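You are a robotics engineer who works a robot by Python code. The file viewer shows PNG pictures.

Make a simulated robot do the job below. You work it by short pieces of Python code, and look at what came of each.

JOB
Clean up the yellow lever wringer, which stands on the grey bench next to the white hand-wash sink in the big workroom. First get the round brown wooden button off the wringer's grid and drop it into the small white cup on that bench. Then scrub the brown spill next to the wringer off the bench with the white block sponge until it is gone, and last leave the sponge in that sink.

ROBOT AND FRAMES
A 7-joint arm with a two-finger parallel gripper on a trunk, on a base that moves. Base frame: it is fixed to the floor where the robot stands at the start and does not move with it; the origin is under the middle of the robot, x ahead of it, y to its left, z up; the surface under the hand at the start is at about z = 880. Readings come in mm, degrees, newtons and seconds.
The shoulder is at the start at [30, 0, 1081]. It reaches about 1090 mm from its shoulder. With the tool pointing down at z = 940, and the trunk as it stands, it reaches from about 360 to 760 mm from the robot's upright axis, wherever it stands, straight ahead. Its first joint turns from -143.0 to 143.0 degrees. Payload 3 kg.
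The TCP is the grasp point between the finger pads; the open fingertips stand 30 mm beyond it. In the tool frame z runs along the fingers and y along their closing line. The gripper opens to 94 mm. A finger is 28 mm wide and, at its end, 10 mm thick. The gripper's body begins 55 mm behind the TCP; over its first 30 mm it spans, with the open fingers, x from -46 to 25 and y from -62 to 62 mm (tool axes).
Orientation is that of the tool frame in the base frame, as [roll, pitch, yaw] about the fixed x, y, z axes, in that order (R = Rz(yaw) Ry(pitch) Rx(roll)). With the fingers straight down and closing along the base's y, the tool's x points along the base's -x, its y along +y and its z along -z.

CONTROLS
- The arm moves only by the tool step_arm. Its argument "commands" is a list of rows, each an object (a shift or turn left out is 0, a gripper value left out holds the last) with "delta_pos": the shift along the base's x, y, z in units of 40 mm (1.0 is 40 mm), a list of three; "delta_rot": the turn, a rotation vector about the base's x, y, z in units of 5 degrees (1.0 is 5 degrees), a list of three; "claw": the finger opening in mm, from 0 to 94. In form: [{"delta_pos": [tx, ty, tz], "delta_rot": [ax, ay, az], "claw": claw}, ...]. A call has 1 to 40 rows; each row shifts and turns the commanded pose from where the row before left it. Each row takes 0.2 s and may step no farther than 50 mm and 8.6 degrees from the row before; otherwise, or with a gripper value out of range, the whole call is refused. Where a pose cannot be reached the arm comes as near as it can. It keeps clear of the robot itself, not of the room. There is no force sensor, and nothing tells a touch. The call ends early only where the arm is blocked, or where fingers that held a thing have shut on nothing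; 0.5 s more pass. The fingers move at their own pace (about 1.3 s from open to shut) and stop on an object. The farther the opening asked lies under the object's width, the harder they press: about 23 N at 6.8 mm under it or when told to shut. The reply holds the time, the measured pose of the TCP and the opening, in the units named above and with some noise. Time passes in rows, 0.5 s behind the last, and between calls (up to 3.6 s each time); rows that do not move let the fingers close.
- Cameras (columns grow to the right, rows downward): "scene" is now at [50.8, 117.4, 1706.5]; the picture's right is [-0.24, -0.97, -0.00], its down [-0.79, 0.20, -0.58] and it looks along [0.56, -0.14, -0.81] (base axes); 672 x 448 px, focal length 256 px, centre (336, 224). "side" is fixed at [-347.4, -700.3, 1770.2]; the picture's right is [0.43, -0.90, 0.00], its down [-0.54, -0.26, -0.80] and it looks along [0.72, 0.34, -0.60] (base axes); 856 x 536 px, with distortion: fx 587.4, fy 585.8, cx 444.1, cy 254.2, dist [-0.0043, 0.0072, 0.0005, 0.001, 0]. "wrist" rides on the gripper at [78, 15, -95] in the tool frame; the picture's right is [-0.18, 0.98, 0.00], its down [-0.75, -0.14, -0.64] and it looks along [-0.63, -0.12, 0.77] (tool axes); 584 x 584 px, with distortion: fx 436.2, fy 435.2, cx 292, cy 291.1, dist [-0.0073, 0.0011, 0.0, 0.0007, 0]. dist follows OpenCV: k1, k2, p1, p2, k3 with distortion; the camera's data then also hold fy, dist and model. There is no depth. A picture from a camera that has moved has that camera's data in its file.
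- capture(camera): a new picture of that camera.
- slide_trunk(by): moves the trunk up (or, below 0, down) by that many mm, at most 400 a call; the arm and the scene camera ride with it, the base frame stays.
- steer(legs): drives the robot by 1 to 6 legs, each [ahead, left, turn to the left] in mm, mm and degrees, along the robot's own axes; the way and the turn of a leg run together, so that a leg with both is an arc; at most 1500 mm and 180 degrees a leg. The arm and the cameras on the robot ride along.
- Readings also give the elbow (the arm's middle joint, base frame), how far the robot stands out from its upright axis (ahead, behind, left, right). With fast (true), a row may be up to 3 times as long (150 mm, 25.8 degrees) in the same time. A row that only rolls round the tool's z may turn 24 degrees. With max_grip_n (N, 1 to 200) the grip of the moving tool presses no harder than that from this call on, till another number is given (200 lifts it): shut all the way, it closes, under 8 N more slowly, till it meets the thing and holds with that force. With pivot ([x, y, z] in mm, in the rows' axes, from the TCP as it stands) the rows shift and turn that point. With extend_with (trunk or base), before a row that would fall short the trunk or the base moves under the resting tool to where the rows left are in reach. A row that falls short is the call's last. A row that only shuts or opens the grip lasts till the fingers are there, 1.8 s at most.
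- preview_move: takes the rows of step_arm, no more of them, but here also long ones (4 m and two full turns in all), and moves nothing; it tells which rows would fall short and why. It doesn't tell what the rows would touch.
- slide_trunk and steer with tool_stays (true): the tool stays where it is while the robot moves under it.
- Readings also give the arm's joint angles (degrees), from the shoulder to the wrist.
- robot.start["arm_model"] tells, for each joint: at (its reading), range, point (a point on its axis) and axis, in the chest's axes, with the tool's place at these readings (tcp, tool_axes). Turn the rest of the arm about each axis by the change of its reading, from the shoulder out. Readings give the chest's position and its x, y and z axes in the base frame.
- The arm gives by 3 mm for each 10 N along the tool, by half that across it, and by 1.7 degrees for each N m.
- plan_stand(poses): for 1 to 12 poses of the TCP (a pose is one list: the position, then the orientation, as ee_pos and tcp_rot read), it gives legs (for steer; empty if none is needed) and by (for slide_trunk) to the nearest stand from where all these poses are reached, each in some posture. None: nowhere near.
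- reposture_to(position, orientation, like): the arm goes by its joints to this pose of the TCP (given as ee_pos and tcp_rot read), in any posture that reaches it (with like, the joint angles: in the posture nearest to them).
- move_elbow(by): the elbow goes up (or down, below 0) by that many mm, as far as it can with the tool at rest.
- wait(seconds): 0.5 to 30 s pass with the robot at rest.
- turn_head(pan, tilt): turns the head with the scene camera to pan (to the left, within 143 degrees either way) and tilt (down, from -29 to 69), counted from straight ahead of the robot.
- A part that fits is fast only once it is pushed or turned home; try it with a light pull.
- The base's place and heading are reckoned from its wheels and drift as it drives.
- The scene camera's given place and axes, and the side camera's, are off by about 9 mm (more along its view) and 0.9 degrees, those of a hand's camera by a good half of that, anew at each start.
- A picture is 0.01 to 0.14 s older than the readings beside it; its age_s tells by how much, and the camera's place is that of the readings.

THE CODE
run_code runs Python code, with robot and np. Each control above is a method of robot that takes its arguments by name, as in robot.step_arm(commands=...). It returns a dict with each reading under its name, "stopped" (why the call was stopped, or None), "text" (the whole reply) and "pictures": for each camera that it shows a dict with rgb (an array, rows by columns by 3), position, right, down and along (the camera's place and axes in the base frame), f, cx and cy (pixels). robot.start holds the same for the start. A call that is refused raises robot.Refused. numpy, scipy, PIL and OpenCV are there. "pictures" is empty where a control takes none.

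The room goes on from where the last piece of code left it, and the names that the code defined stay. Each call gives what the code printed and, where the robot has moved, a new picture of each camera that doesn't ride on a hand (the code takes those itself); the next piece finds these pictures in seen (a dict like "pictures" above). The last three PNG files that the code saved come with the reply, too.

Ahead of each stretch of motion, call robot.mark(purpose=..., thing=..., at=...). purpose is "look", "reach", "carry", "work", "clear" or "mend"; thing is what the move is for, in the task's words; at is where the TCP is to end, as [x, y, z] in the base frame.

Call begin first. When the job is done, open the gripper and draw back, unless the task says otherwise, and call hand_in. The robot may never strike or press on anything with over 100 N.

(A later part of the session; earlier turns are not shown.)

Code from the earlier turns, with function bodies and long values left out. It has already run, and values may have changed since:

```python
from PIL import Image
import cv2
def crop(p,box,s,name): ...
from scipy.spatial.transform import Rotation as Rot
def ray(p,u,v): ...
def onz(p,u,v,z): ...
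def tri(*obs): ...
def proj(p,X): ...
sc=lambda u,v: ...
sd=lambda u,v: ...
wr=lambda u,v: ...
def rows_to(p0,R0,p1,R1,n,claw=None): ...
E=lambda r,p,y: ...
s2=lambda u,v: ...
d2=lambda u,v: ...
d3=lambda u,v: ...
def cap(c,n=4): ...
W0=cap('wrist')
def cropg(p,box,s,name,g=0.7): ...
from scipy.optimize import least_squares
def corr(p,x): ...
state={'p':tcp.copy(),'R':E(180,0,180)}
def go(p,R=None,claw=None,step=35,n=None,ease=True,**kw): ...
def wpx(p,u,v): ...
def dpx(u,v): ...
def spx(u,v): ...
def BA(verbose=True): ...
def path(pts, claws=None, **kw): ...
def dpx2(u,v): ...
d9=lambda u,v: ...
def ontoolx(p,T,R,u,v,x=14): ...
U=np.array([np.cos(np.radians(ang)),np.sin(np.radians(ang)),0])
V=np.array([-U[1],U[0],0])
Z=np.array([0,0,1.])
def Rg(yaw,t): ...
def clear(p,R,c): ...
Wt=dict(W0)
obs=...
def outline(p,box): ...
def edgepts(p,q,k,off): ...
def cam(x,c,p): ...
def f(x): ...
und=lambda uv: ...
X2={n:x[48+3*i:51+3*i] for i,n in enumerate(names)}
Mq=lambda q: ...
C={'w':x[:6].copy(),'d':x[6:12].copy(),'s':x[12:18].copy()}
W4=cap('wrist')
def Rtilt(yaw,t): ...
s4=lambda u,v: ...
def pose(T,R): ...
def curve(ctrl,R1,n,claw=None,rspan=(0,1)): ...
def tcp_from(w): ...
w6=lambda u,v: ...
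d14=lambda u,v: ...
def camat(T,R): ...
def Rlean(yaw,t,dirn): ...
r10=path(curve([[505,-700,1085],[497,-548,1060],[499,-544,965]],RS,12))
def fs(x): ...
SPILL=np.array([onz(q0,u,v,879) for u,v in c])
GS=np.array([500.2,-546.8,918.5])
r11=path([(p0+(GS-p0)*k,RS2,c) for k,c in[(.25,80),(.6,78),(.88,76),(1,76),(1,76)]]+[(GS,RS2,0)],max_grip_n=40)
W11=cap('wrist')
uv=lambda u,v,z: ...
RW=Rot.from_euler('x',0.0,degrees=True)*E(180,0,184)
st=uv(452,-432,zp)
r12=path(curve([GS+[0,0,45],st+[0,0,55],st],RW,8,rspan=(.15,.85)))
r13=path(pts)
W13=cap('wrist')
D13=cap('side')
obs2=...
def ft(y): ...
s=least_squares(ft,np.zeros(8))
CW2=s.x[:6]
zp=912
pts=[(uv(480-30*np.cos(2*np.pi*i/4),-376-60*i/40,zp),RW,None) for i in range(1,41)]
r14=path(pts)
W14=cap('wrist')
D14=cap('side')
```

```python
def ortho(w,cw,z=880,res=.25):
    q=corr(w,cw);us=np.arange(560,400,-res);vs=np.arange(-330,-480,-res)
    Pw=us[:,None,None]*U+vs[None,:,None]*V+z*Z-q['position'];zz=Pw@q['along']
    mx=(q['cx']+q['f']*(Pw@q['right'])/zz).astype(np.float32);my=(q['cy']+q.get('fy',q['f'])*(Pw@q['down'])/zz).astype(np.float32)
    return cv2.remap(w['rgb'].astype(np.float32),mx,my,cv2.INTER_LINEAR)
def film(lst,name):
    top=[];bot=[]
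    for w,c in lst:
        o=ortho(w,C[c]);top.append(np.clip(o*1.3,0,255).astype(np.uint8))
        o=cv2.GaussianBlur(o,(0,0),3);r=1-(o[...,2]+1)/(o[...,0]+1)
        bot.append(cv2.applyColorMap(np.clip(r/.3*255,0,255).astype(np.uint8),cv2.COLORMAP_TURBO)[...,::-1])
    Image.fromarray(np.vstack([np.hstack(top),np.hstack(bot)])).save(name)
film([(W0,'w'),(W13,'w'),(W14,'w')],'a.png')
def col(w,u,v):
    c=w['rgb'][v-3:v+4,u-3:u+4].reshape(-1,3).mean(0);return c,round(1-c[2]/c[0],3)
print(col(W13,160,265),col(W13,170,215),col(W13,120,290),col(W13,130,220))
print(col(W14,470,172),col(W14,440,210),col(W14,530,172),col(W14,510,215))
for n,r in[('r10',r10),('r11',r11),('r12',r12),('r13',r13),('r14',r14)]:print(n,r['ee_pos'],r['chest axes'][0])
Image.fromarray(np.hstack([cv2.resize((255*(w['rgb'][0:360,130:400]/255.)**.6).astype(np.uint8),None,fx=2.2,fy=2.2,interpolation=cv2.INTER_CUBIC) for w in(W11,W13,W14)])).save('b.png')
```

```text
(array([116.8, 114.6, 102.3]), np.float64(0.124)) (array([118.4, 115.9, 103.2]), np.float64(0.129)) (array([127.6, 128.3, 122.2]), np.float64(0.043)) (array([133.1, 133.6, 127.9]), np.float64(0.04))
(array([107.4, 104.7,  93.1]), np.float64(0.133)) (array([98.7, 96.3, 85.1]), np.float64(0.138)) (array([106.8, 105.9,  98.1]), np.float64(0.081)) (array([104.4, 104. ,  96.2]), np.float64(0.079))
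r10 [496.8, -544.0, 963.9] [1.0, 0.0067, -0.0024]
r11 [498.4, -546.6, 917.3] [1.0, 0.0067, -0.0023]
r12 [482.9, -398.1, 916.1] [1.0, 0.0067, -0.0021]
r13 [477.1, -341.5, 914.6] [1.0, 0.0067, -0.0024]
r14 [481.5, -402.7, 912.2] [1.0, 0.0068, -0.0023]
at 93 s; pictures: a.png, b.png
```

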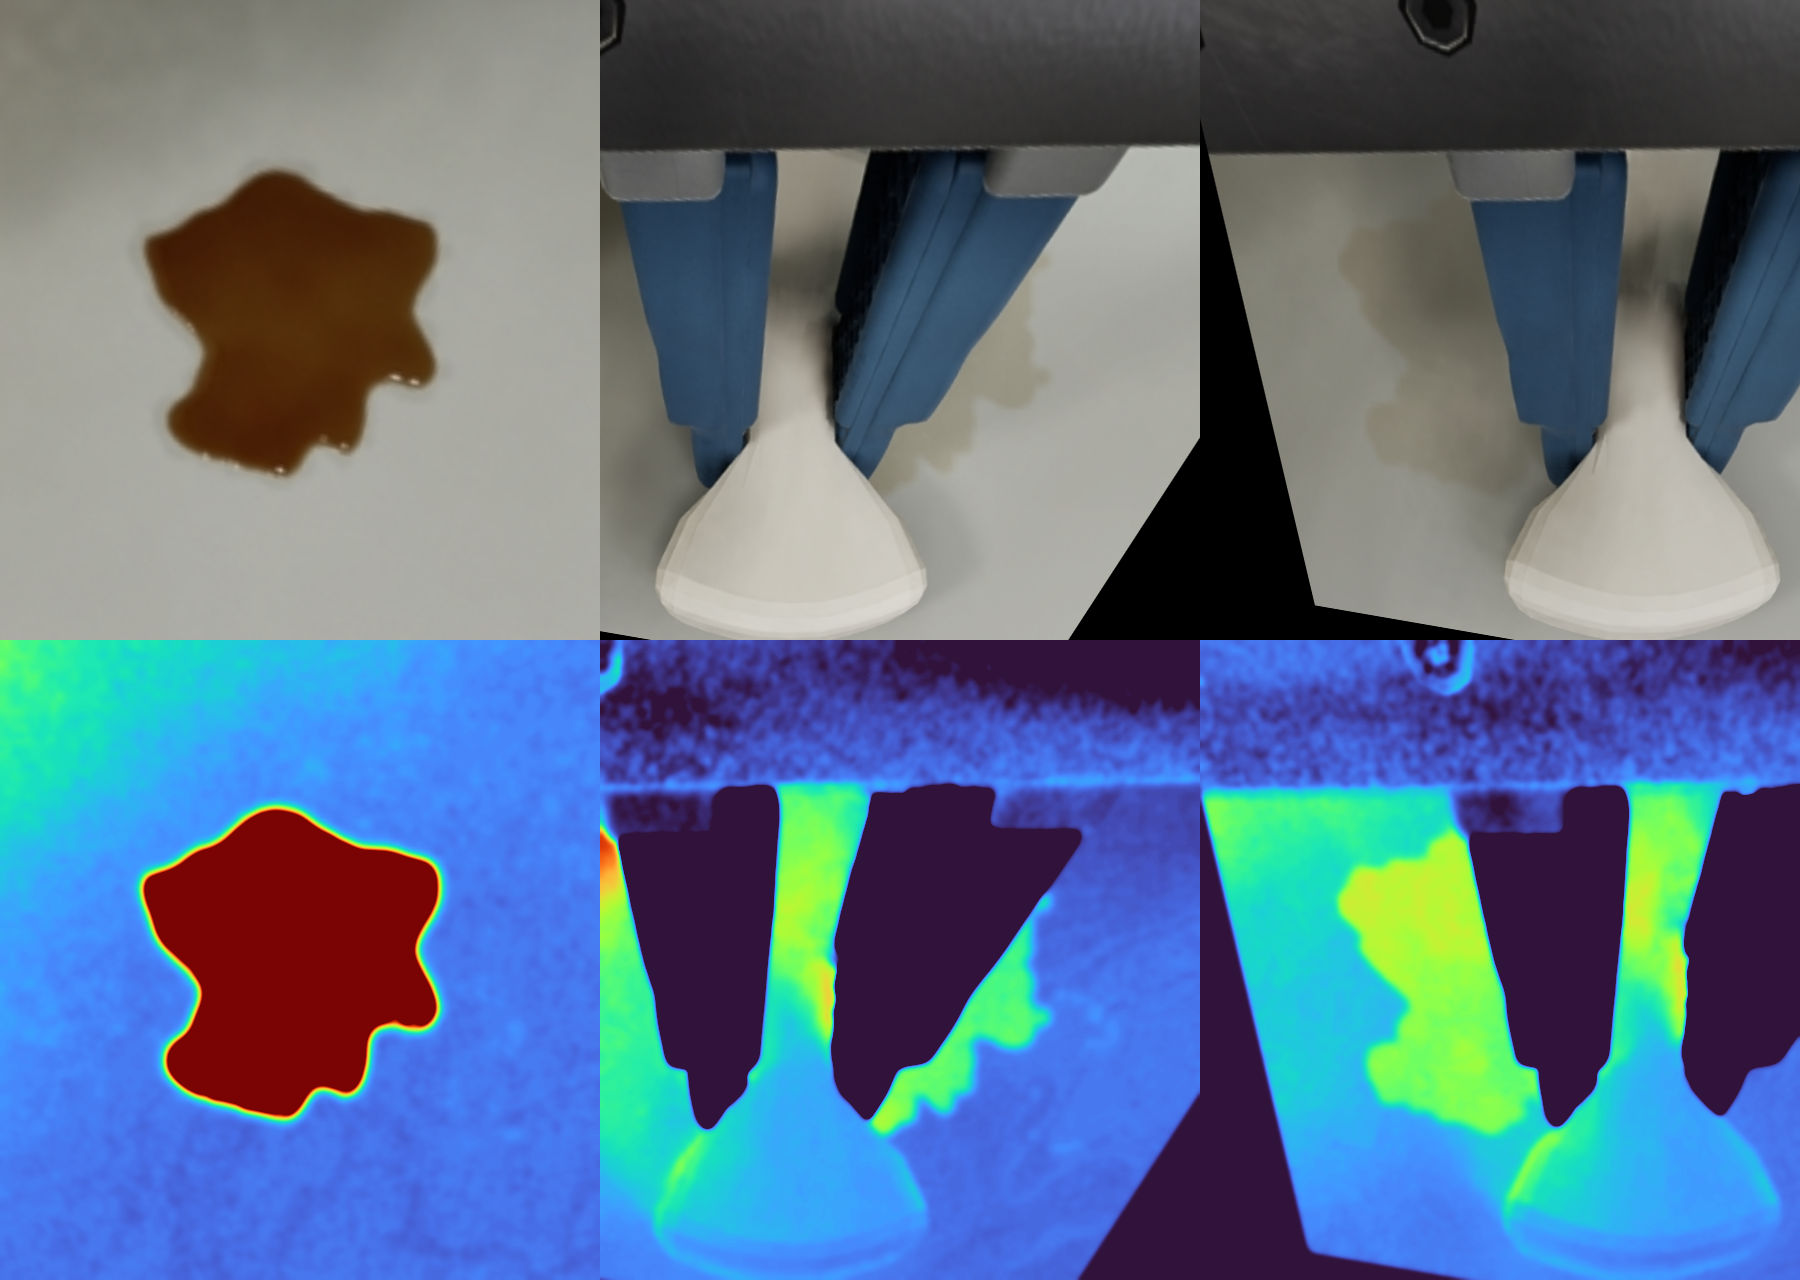

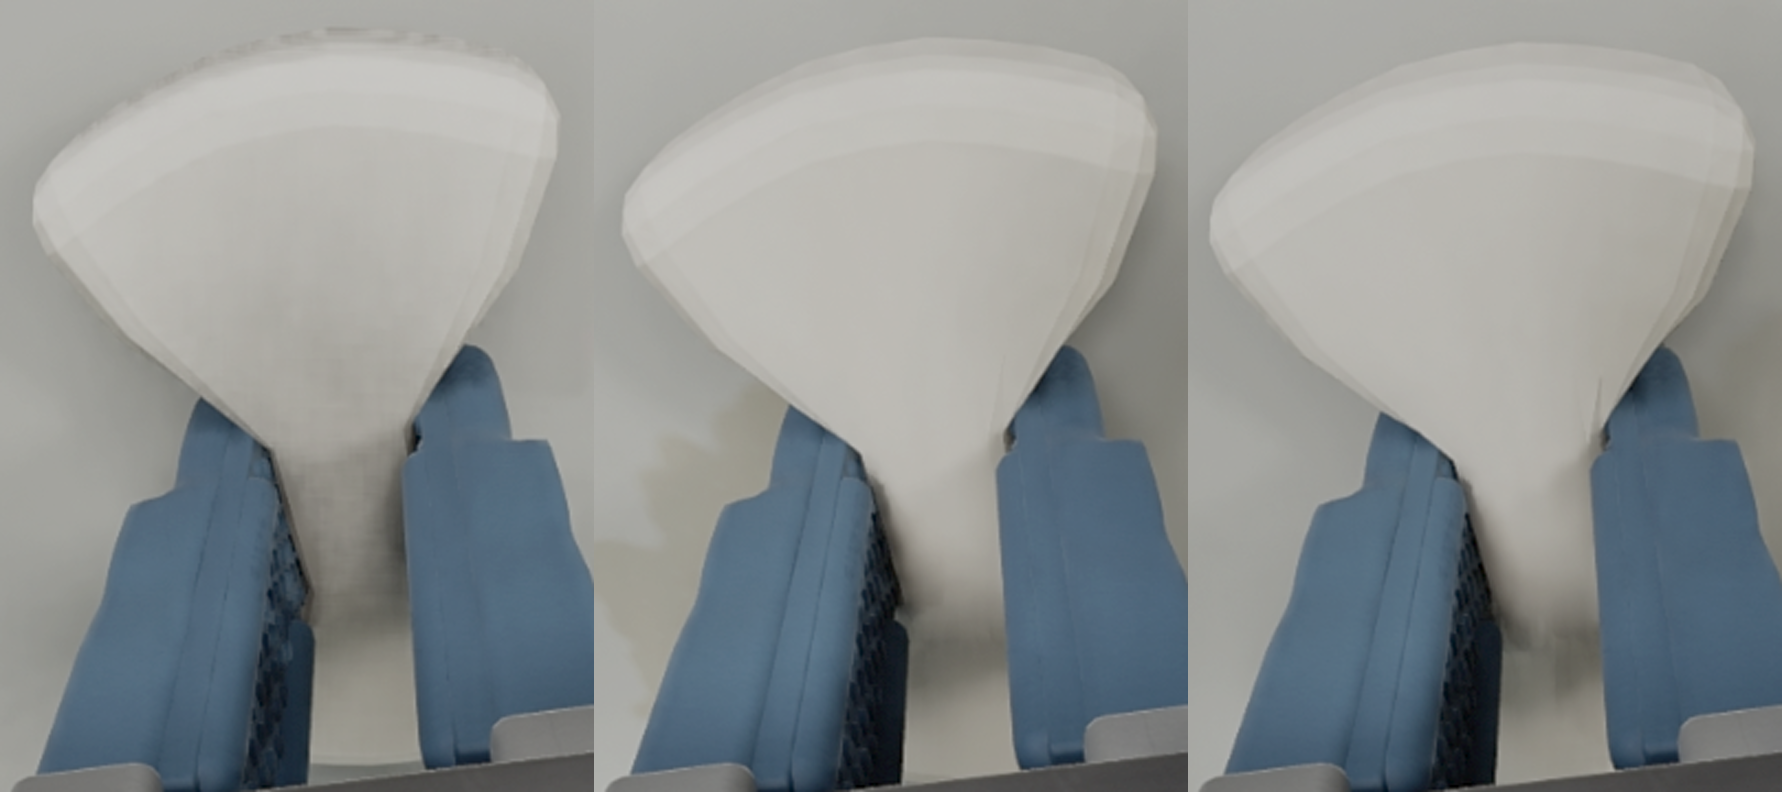

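```python
print('W4 tcp',tcp_from(W4)[0])
p0=state['p'].copy()
robot.mark(purpose='mend',thing='white block sponge',at=(p0+13*Z).tolist())
r15=path([(p0+4*Z,None,45),(p0+5*Z,None,68),(p0+5*Z,None,70),(p0+10*Z,None,70),(p0+13*Z,None,70),(p0+13*Z,None,70),(p0+13*Z,None,26)])
W15=cap('wrist');D15=cap('side')
print(tcp_from(W15)[0],state['p'])
cropg(W15,(0,0,584,400),2,'a.png',g=.7)
cropg(D15,(440,295,530,370),12,'b.png',g=.8)
```

```text
W4 tcp [ 629.2 -198.8 1052.8]
t: 95.3
ee_pos: [478.2, -403.1, 925.8]
tcp_rot: [179.9, -0.2, -175.6]
finger_gap: 28.0
joint angles: [18.8, 16.5, 0.2, 27.1, -0.8, 7.4, -22.5]
elbow: [405.6, -378.4, 1373.5]
joints allow a turn about the tool's z of: [220.0, -180.0]
trunk travel left (down, up): [-173.0, 217.0]
robot x, y, heading: [0.3, -250.9, 0.1]
stands out: [536.0, 272.0, 253.0, 255.0]
chest position: [1.0, -253.1, 1164.7]
chest axes: [[1.0, 0.0067, -0.0021], [-0.0067, 1.0, 0.0004], [0.0021, -0.0004, 1.0]]
head pan, tilt: [-14.1, 54.3]
[ 477.9 -402.2  927.8] [ 480.7 -401.9  925. ]
at 96 s; pictures: scene, side, a.png, b.png
```

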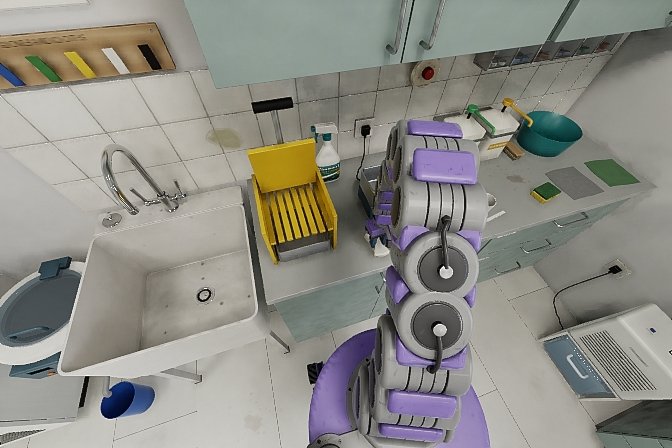

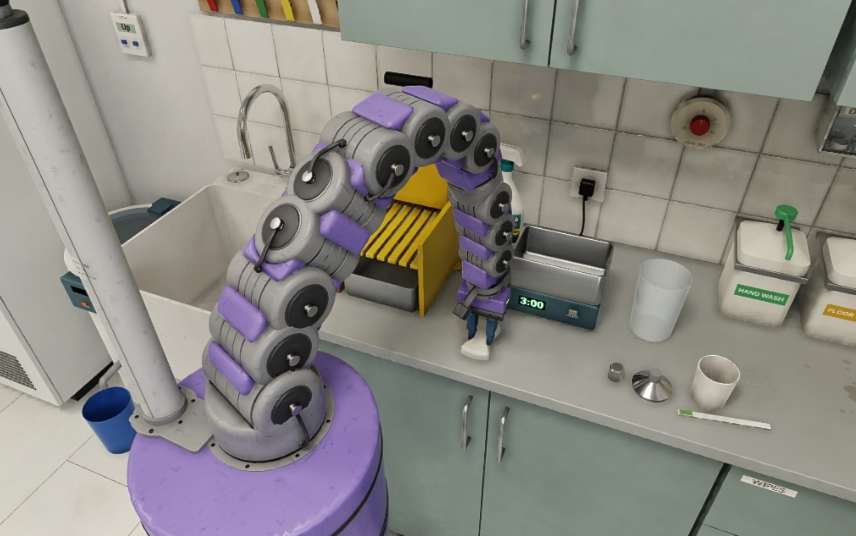

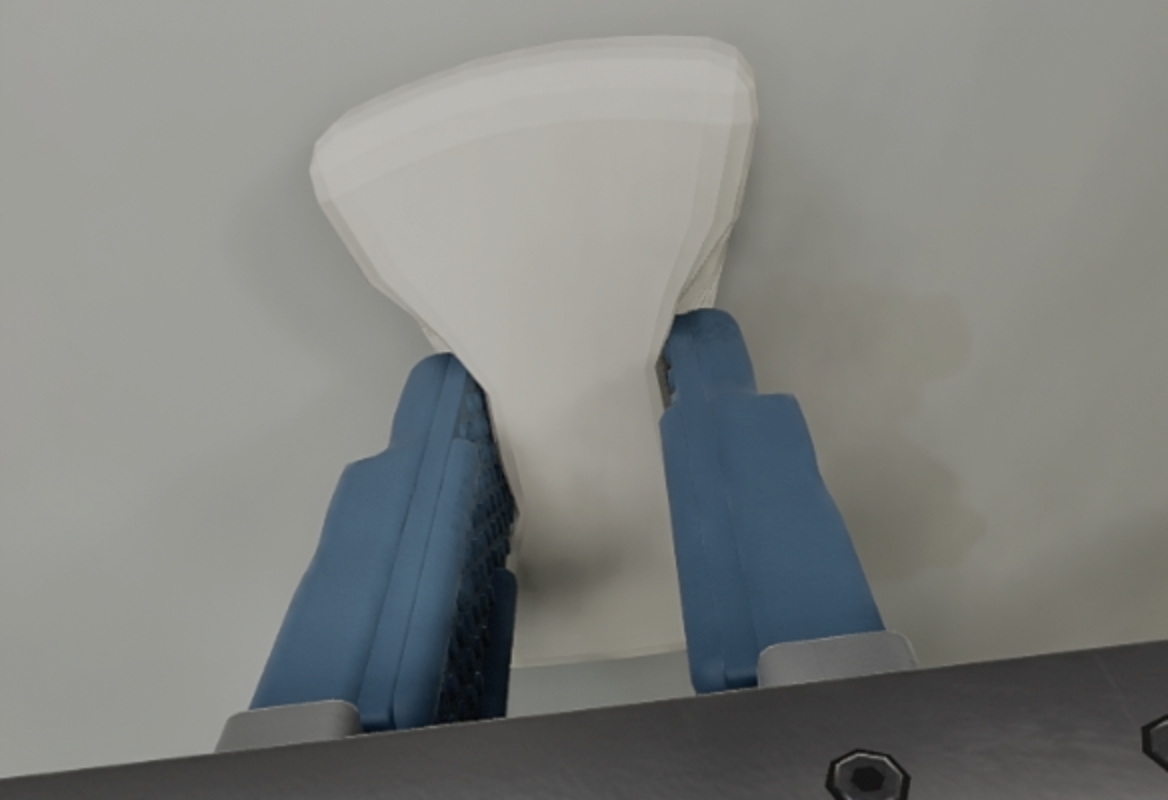

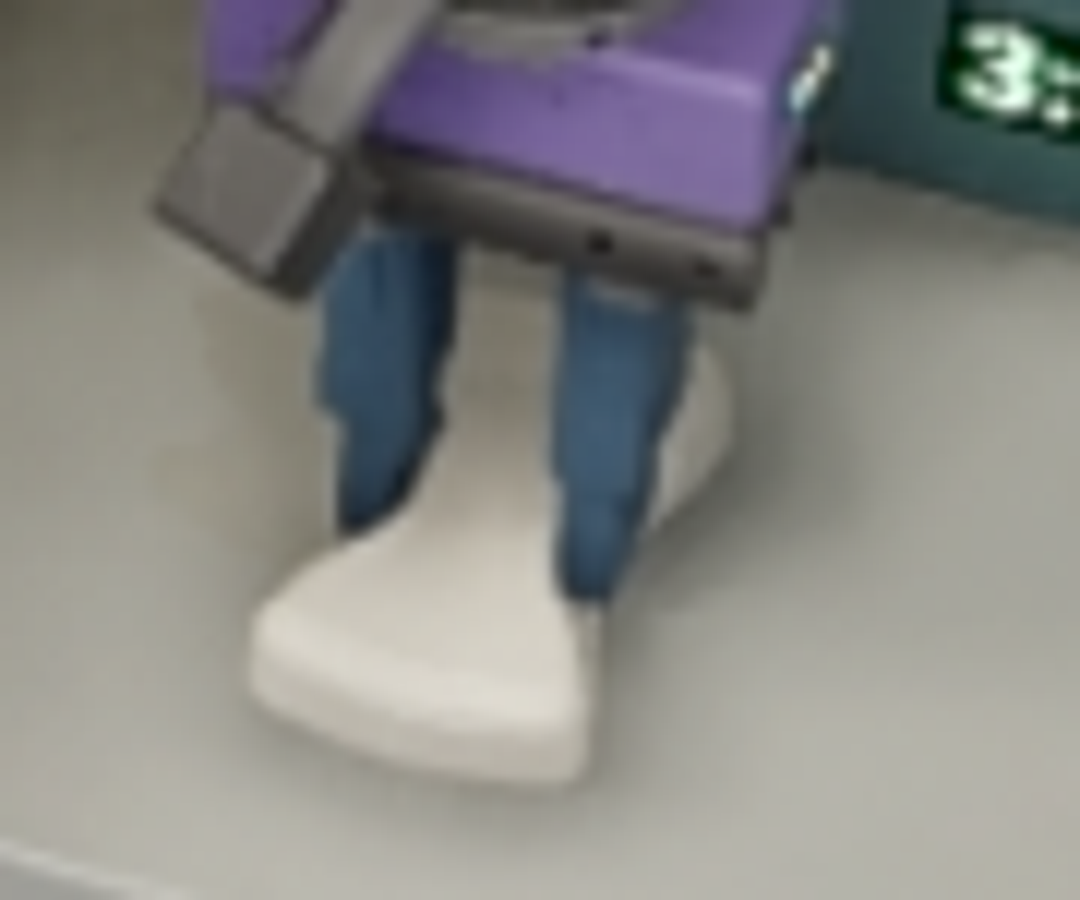

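```python
zp=914
robot.mark(purpose='work',thing='brown spill',at=uv(450,-374,zp).tolist())
r16=path([(uv(450,-436,919),RW,24),(uv(450,-436,zp),RW,22)])
W16=cap('wrist');print(tcp_from(W16)[0])
pts=[(uv(480-30*np.cos(2*np.pi*i/4),-436+62*i/40,zp),RW,None) for i in range(1,41)]
r17=path(pts)
W17=cap('wrist');D17=cap('side');print(tcp_from(W17)[0])
Image.fromarray(np.hstack([cv2.resize((255*(w['rgb'][0:360,100:450]/255.)**.7).astype(np.uint8),None,fx=2.2,fy=2.2,interpolation=cv2.INTER_CUBIC) for w in(W16,W17)])).save('a.png')
cropg(D17,(425,305,505,360),13,'b.png',g=.8)
film([(W13,'w'),(W15,'w'),(W17,'w')],'c.png')
```

```text
t: 96.8
ee_pos: [477.0, -401.8, 918.8]
tcp_rot: [180.0, -0.2, -175.6]
finger_gap: 25.6
joint angles: [18.8, 16.9, 0.2, 27.0, -0.7, 7.2, -22.4]
elbow: [406.5, -381.8, 1367.9]
joints allow a turn about the tool's z of: [220.0, -180.0]
trunk travel left (down, up): [-173.0, 217.0]
robot x, y, heading: [0.3, -250.9, 0.1]
stands out: [537.0, 272.0, 253.0, 255.0]
chest position: [1.7, -253.7, 1164.7]
chest axes: [[1.0, 0.0067, -0.0012], [-0.0067, 1.0, 0.0001], [0.0012, -0.0001, 1.0]]
head pan, tilt: [-14.1, 54.3]
[ 478.9 -402.   920.5]
t: 105.7
ee_pos: [473.9, -339.9, 916.2]
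tcp_rot: [180.0, -0.1, -175.6]
finger_gap: 25.4
joint angles: [12.2, 16.4, -1.0, 28.4, 4.4, 5.7, -19.0]
elbow: [413.7, -324.8, 1367.8]
joints allow a turn about the tool's z of: [220.0, -190.0]
trunk travel left (down, up): [-173.0, 217.0]
robot x, y, heading: [0.4, -250.9, 0.1]
stands out: [531.0, 272.0, 253.0, 255.0]
chest position: [2.5, -252.9, 1167.4]
chest axes: [[1.0, 0.0067, -0.0024], [-0.0067, 1.0, 0.0001], [0.0024, -0.0001, 1.0]]
head pan, tilt: [-14.1, 54.3]
[ 474.5 -340.8  918.2]
at 106 s; pictures: scene, side, a.png, b.png, c.png
```

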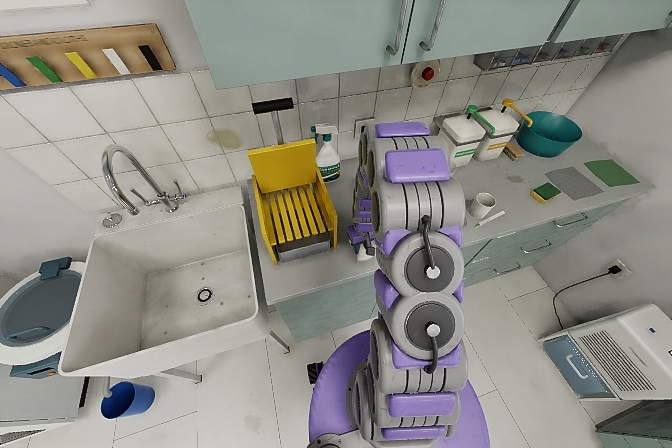

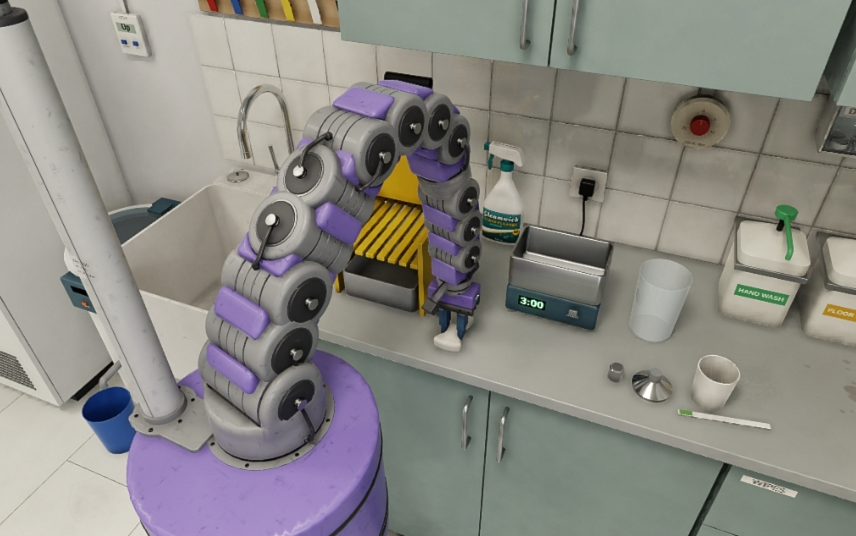

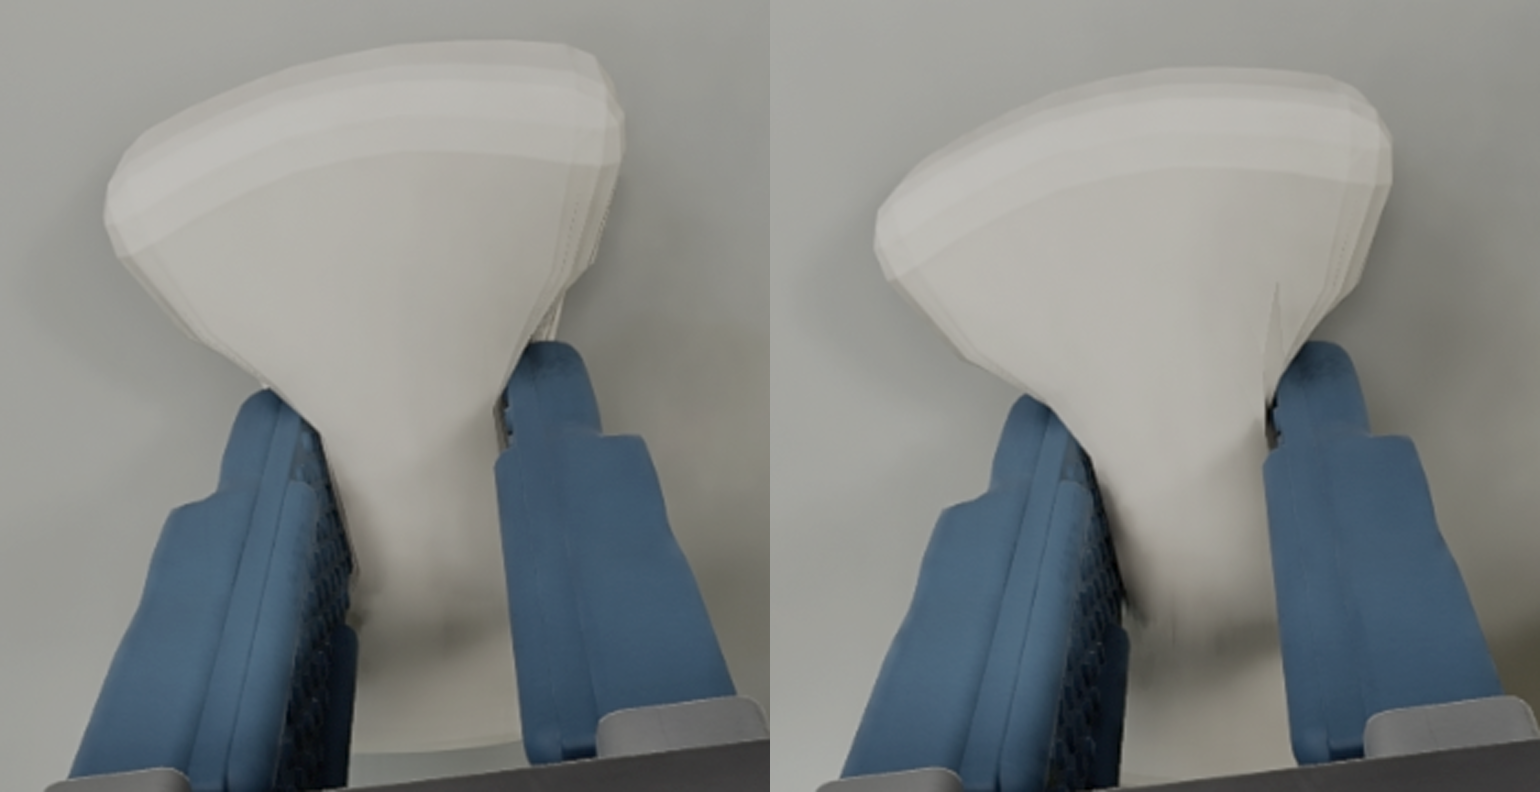

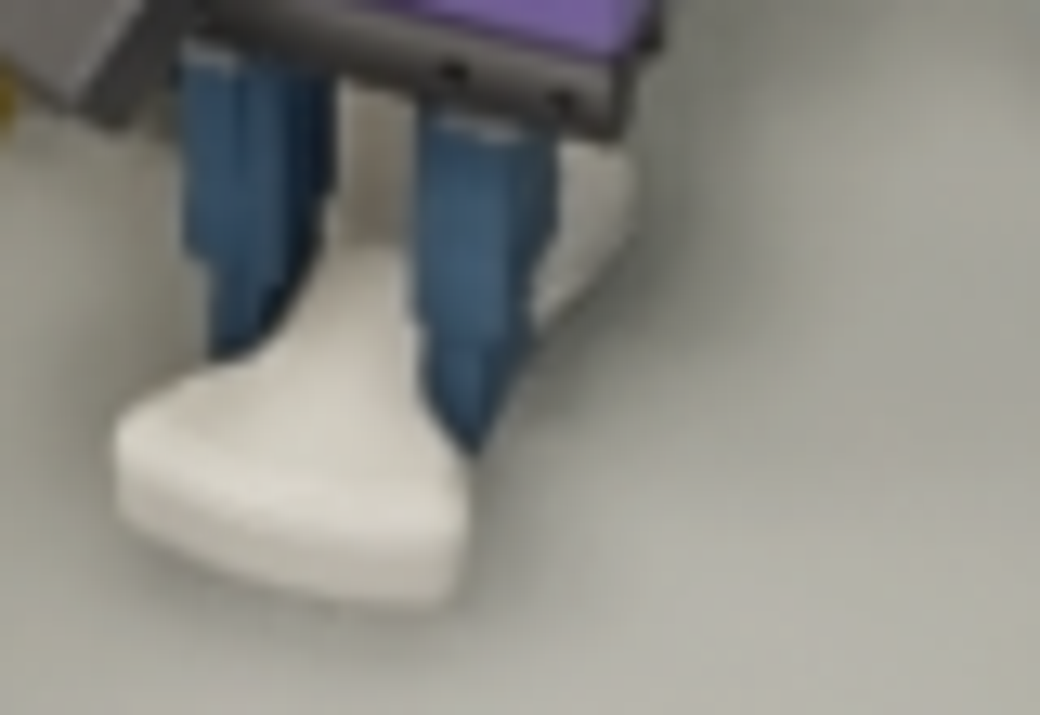

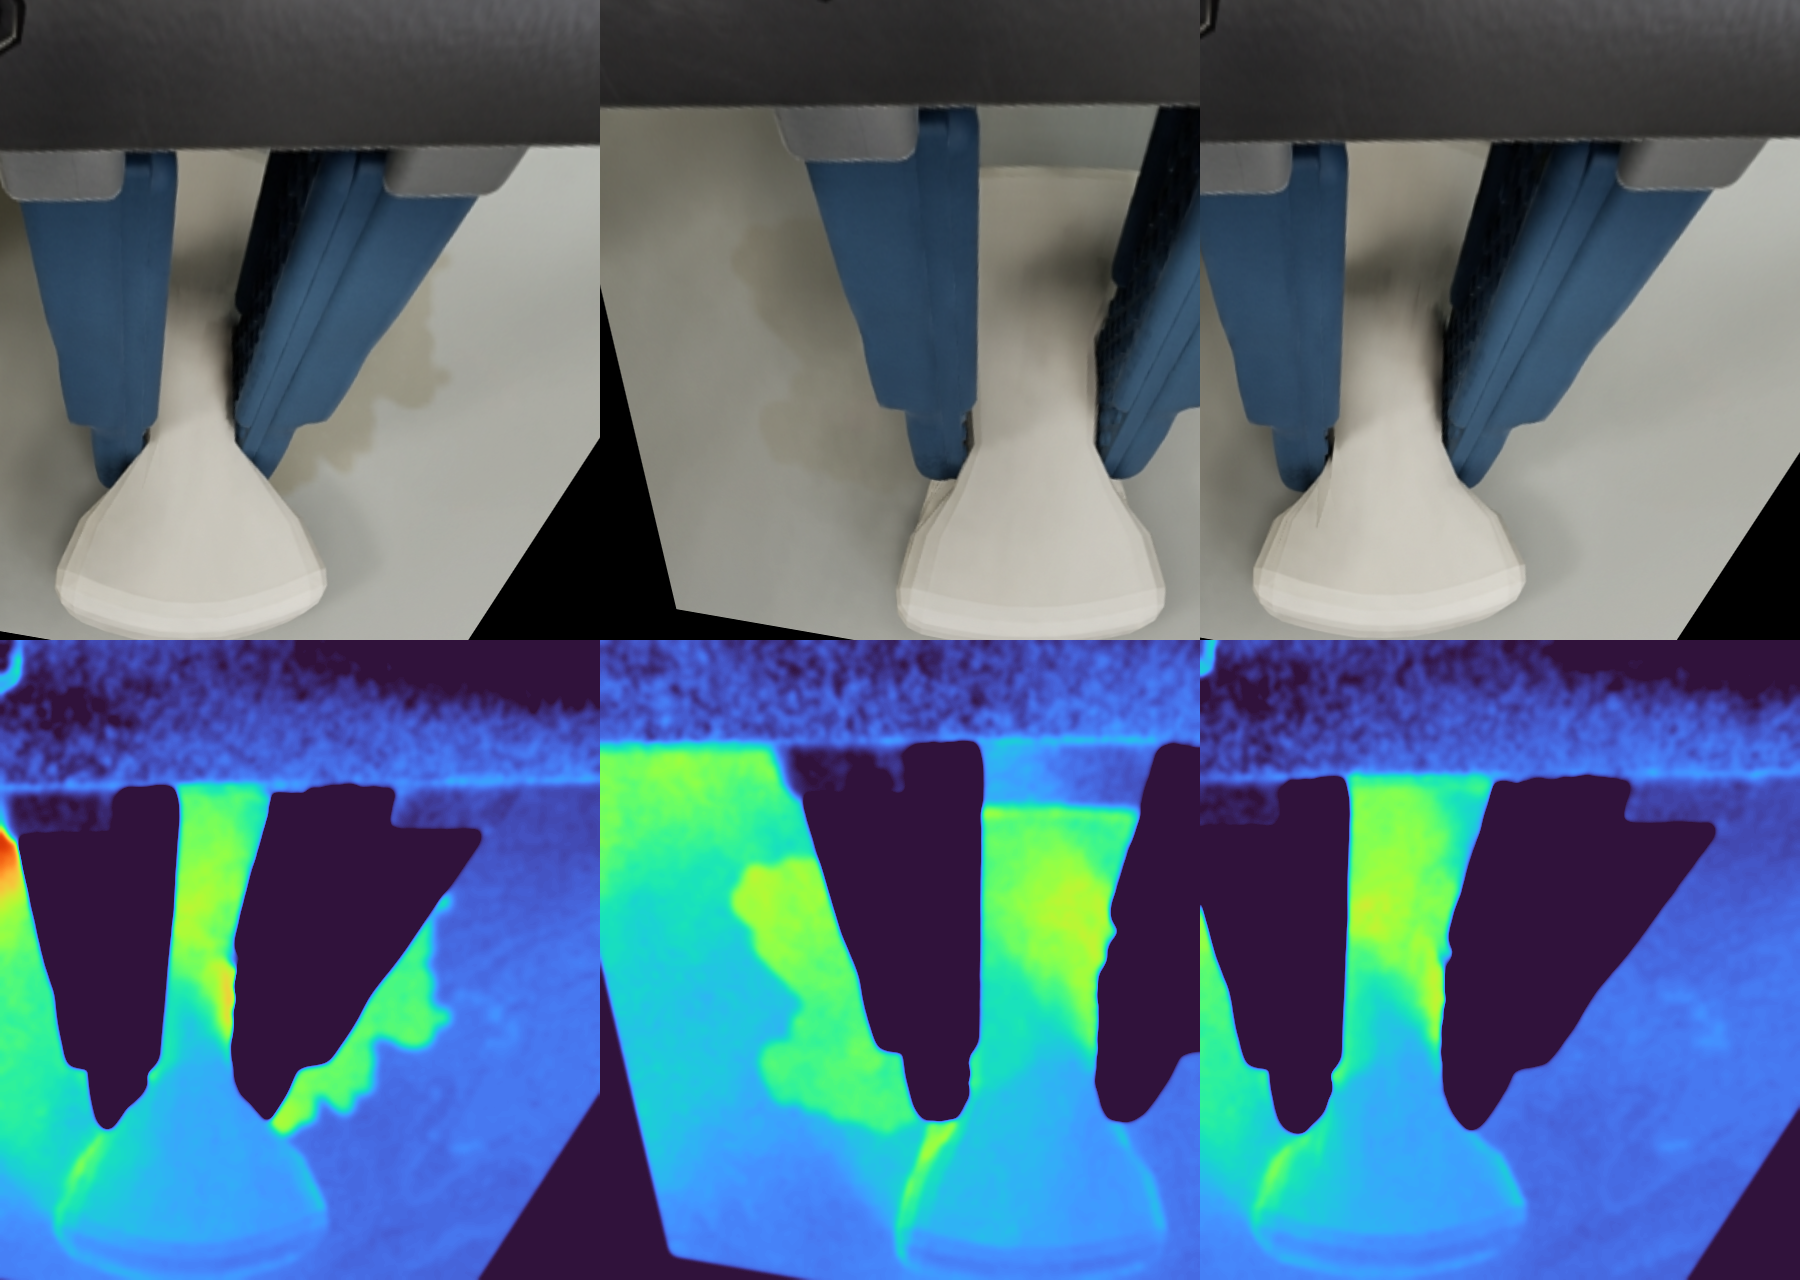

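```python
Tm=np.array([405,-255,990.])
pts=curve([state['p']+[0,0,40],[410,-335,985],Tm],RW,7)
path(pts,preview=True)
q=camat(Tm,RW);print([proj(q,p)*2 for p in SPILL[::30]])
for T in([500,220,590],[520,200,590],[480,200,600]):
  for R in(Rlean(4,0,45),Rlean(30,10,45)):
    T=np.array(T,float);a=np.array([400,-20,1000.]);b=np.r_[T[:2],960]
    rows=rows_to(state['p'],RW,Tm,RW,2)+rows_to(Tm,RW,a,RW,3)+rows_to(a,RW,b,R,3)+rows_to(b,R,T,R,8)
    print(T,robot.preview_move(commands=rows)['text'][:330])
print(robot.plan_stand(poses=[[520,220,590,180,0,184],[520,220,980,180,0,184]])['text'])
```

```text
every row is in reach
[array([225.2, 513.7]), array([175.1, 557. ]), array([153.2, 605.4]), array([199.7, 673.5]), array([293.2, 685. ]), array([371.3, 651.3]), array([329. , 594.1]), array([310.4, 523.6])]
[500. 220. 590.] would fall short: row 14, 15, 16 (row 14: joint 2 at its end (1 is at the shoulder); short by 14.0 mm and 0.0 degrees; the last pose is in reach with the trunk moved by -150.0 mm; with extend_with the robot looks for a place from which the rows are in reach)
[500. 220. 590.] would fall short: row 15, 16 (row 15: joint 2 at its end (1 is at the shoulder); short by 15.0 mm and 0.0 degrees; the last pose is in reach with the trunk moved by -100.0 mm; with extend_with the robot looks for a place from which the rows are in reach)
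[520. 200. 590.] would fall short: row 14, 15, 16 (row 14: joint 2 at its end (1 is at the shoulder); short by 13.0 mm and 0.0 degrees; the last pose is in reach with the trunk moved by -150.0 mm; with extend_with the robot looks for a place from which the rows are in reach)
[520. 200. 590.] would fall short: row 15, 16 (row 15: joint 2 at its end (1 is at the shoulder); short by 16.0 mm and 0.0 degrees; the last pose is in reach with the trunk moved by -100.0 mm; with extend_with the robot looks for a place from which the rows are in reach)
[480. 200. 600.] would fall short: row 15, 16 (row 15: joint 2 at its end (1 is at the shoulder); short by 17.0 mm and 0.0 degrees; the last pose is in reach with the trunk moved by -100.0 mm; with extend_with the robot looks for a place from which the rows are in reach)
[480. 200. 600.] would fall short: row 16 (row 16: joint 2 at its end (1 is at the shoulder); short by 25.0 mm and 0.0 degrees; the last pose is in reach with the trunk moved by -50.0 mm; with extend_with the robot looks for a place from which the rows are in reach)
legs: [[0.0, 75.0, 0.0]]
by: -100.0
at 111 s; pictures: scene, side
```

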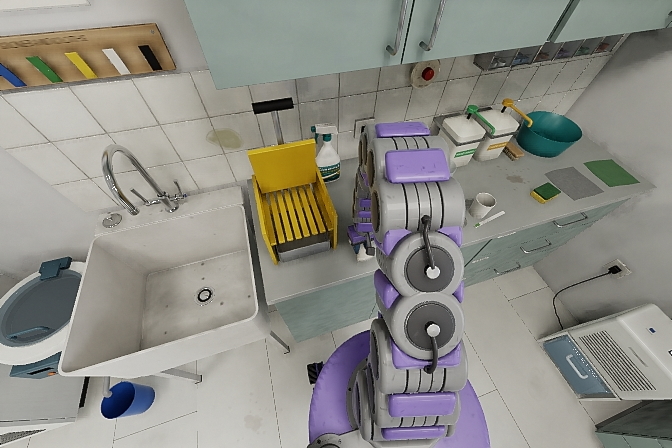

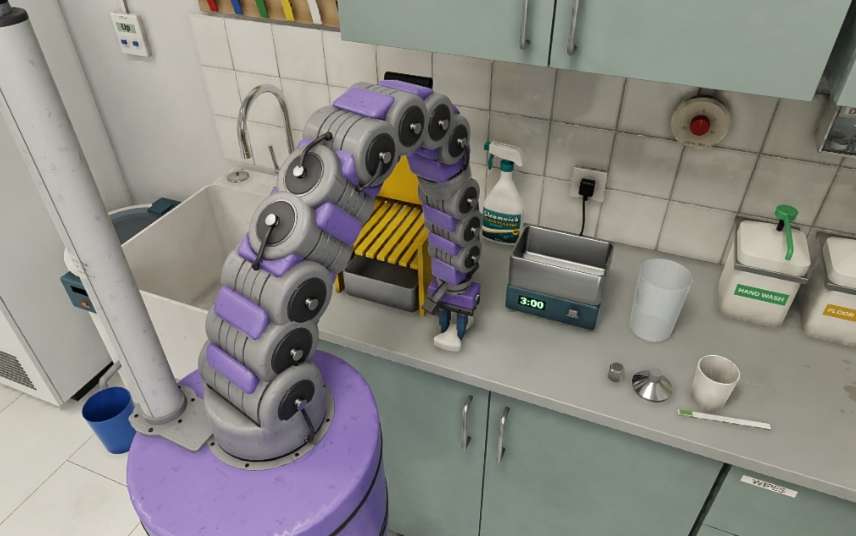

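```python
Tm=np.array([410,-235,1000.])
robot.mark(purpose='carry',thing='white block sponge',at=[520,230,590])
r18=path(curve([state['p']+[0,0,45],[400,-345,995],Tm],RW,8))
W18=cap('wrist');D18=cap('side');S18=cap('scene')
cropg(W18,(0,0,584,400),2,'a.png',g=.8)
cropg(D18,(400,270,560,380),7,'b.png',g=1)
film([(W18,'w'),(D18,'d'),(S18,'s')],'c.png')
```

```text
t: 113.4
ee_pos: [407.9, -237.1, 1000.1]
tcp_rot: [180.0, -0.3, -175.6]
finger_gap: 23.7
joint angles: [-1.4, 10.0, -1.8, 33.2, 10.5, 5.8, -10.9]
elbow: [345.6, -230.8, 1452.2]
joints allow a turn about the tool's z of: [220.0, -220.0]
trunk travel left (down, up): [-173.0, 217.0]
robot x, y, heading: [0.3, -250.9, 0.1]
stands out: [460.0, 272.0, 253.0, 254.0]
chest position: [2.4, -251.3, 1165.3]
chest axes: [[1.0, 0.0067, -0.0019], [-0.0067, 1.0, -0.0007], [0.0019, 0.0007, 1.0]]
head pan, tilt: [-14.1, 54.3]
at 114 s; pictures: scene, side, a.png, b.png, c.png
```

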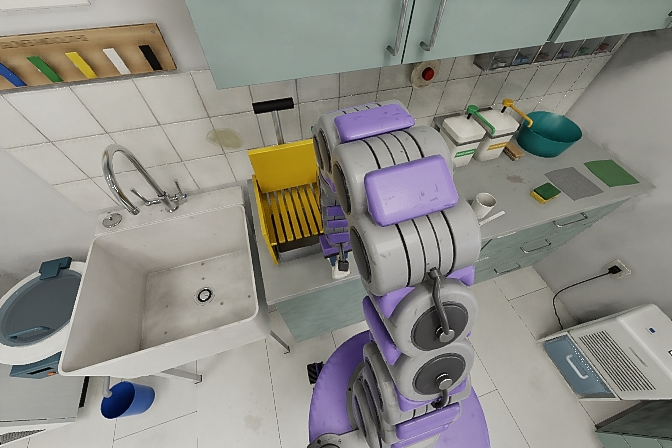

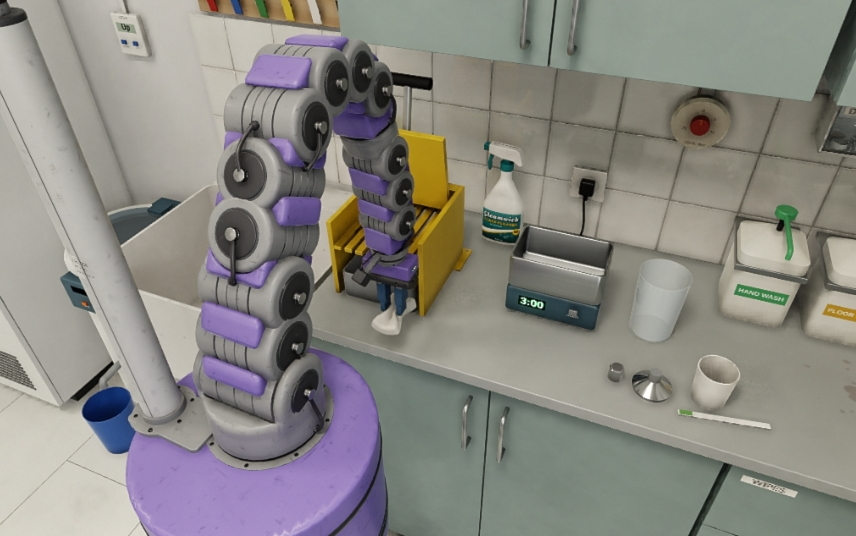

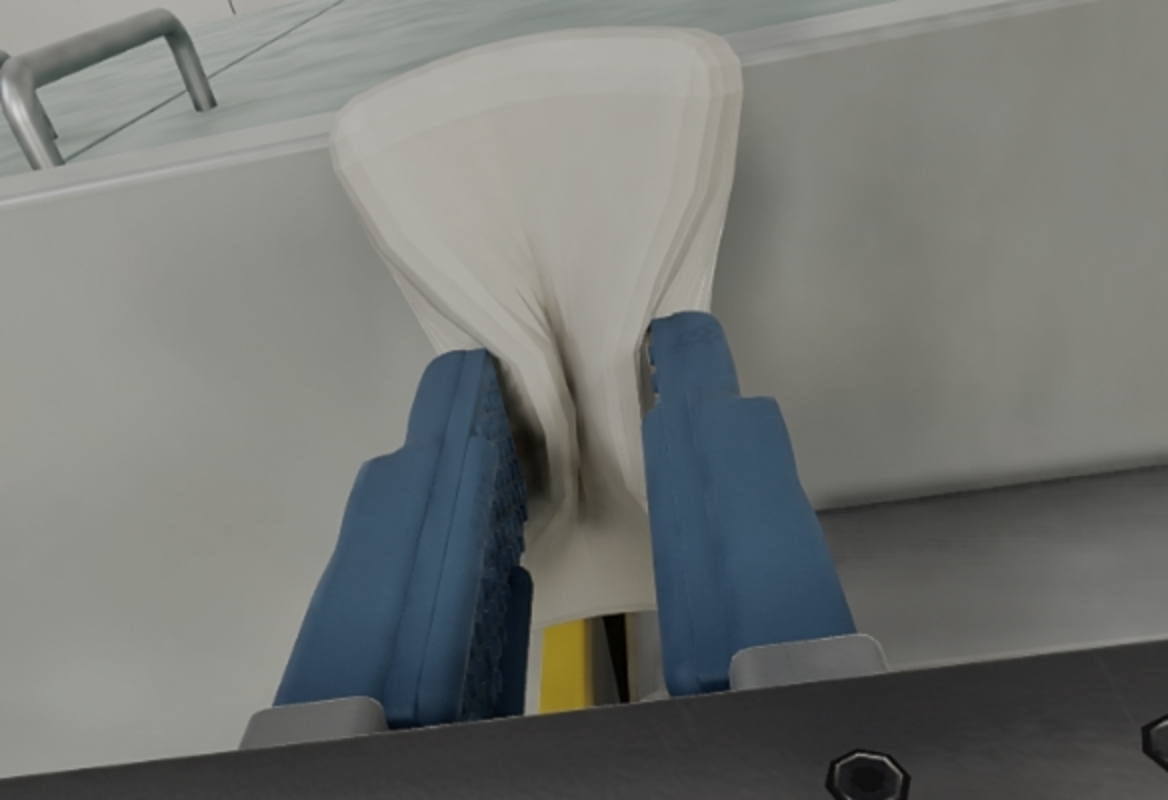

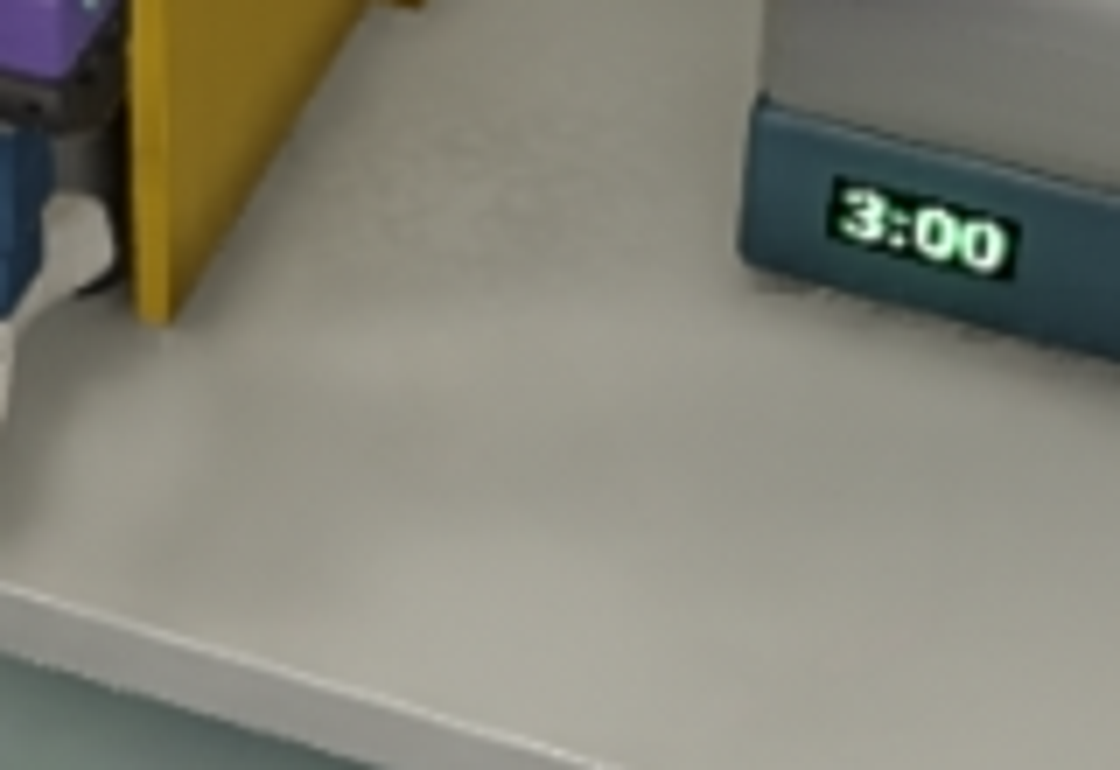

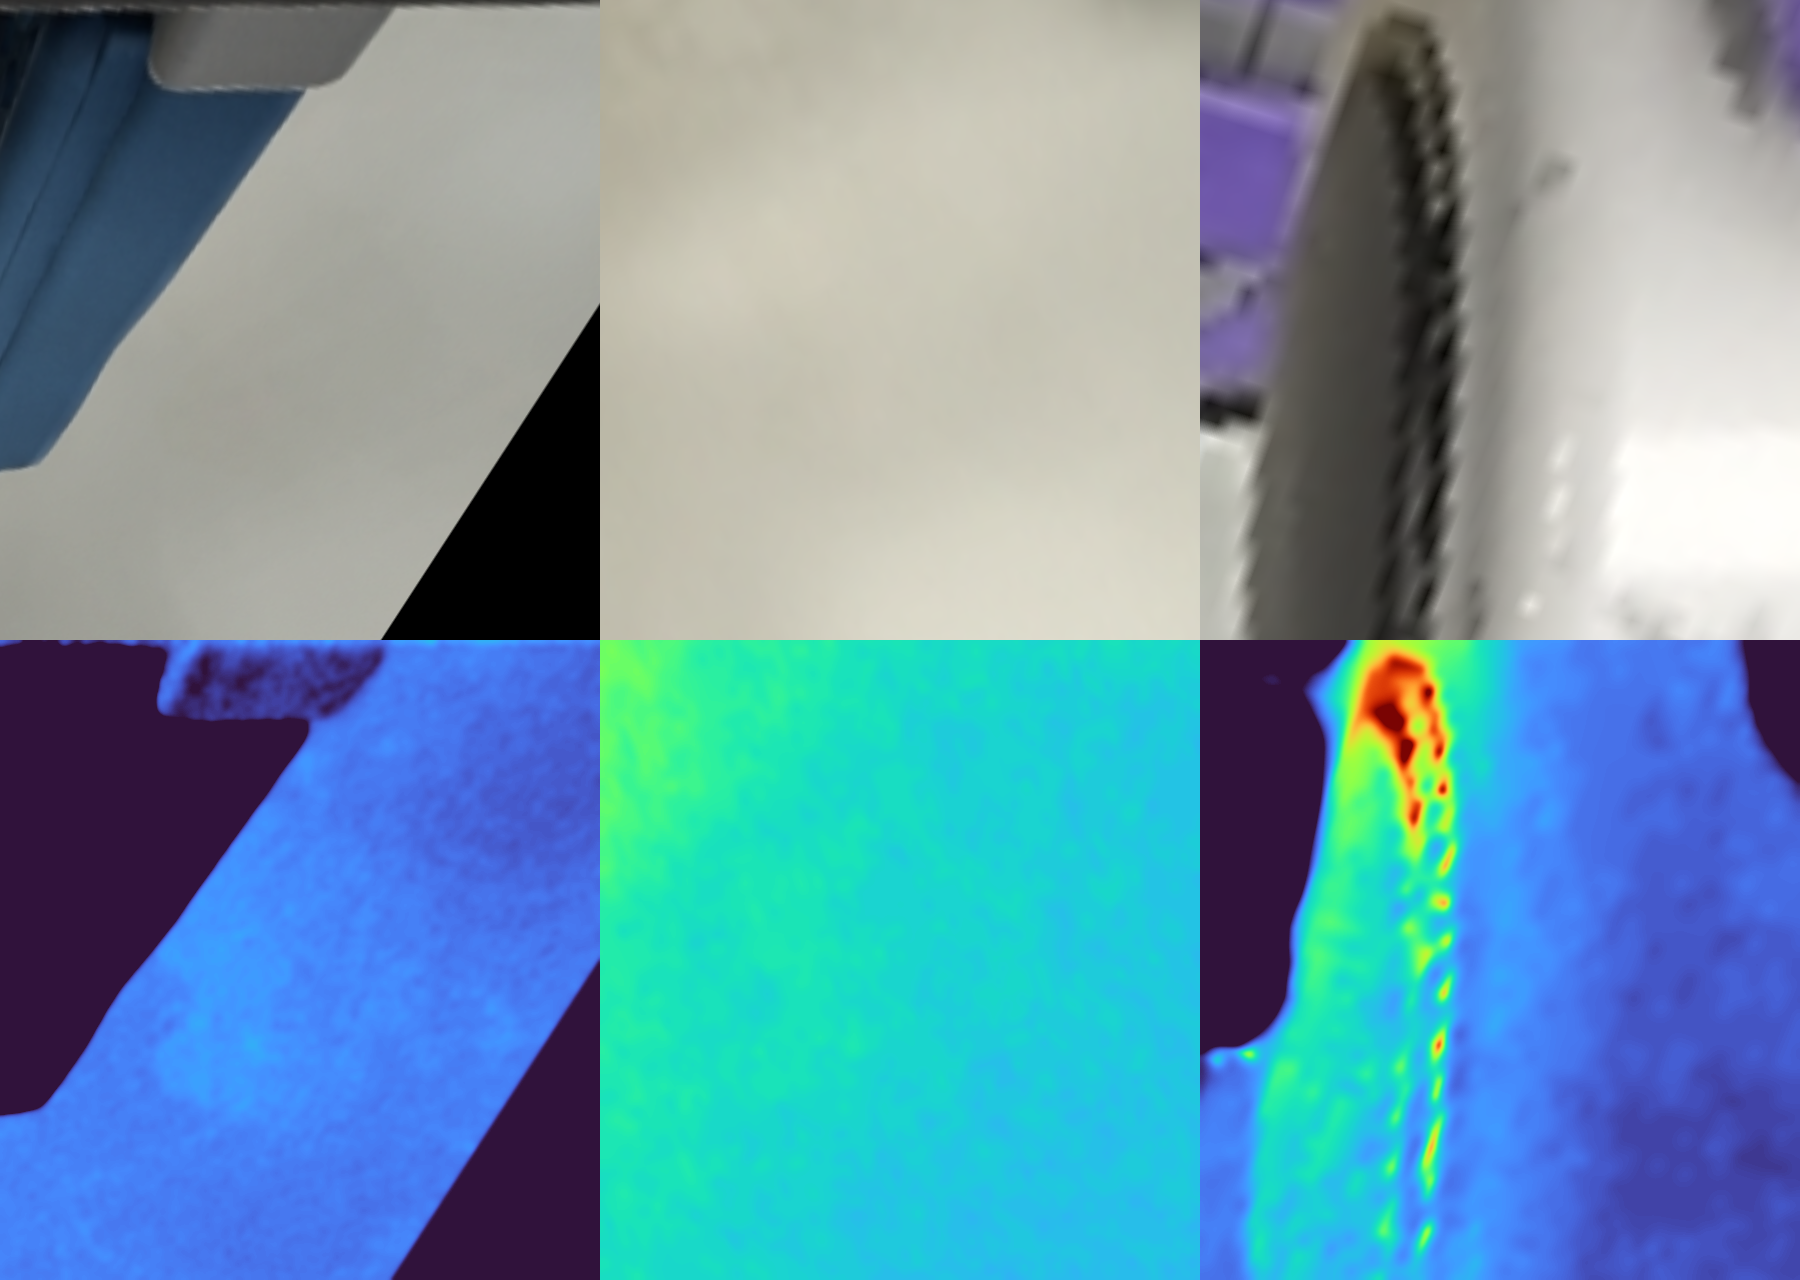

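```python
W19=cap('wrist',8);D19=cap('side',8)
def film2(lst,name):
    bot=[]
    for w,c,lo in lst:
        o=cv2.GaussianBlur(ortho(w,C[c]),(0,0),4);r=1-(o[...,2]+1)/(o[...,0]+1)
        bot.append(cv2.applyColorMap(np.clip((r-lo)/.06*255,0,255).astype(np.uint8),cv2.COLORMAP_TURBO)[...,::-1])
    Image.fromarray(np.hstack(bot)).save(name)
film2([(W18,'w',.025),(W19,'w',.025),(D19,'d',.06)],'c.png')
Image.fromarray(np.hstack([cv2.resize((255*(w['rgb'][0:360,100:450]/255.)**.7).astype(np.uint8),None,fx=2.2,fy=2.2,interpolation=cv2.INTER_CUBIC) for w in(W18,W19)])).save('a.png')
cropg(D19,(350,265,440,345),11,'b.png',g=.9)
```

```text
at 119 s; pictures: c.png, a.png, b.png
```

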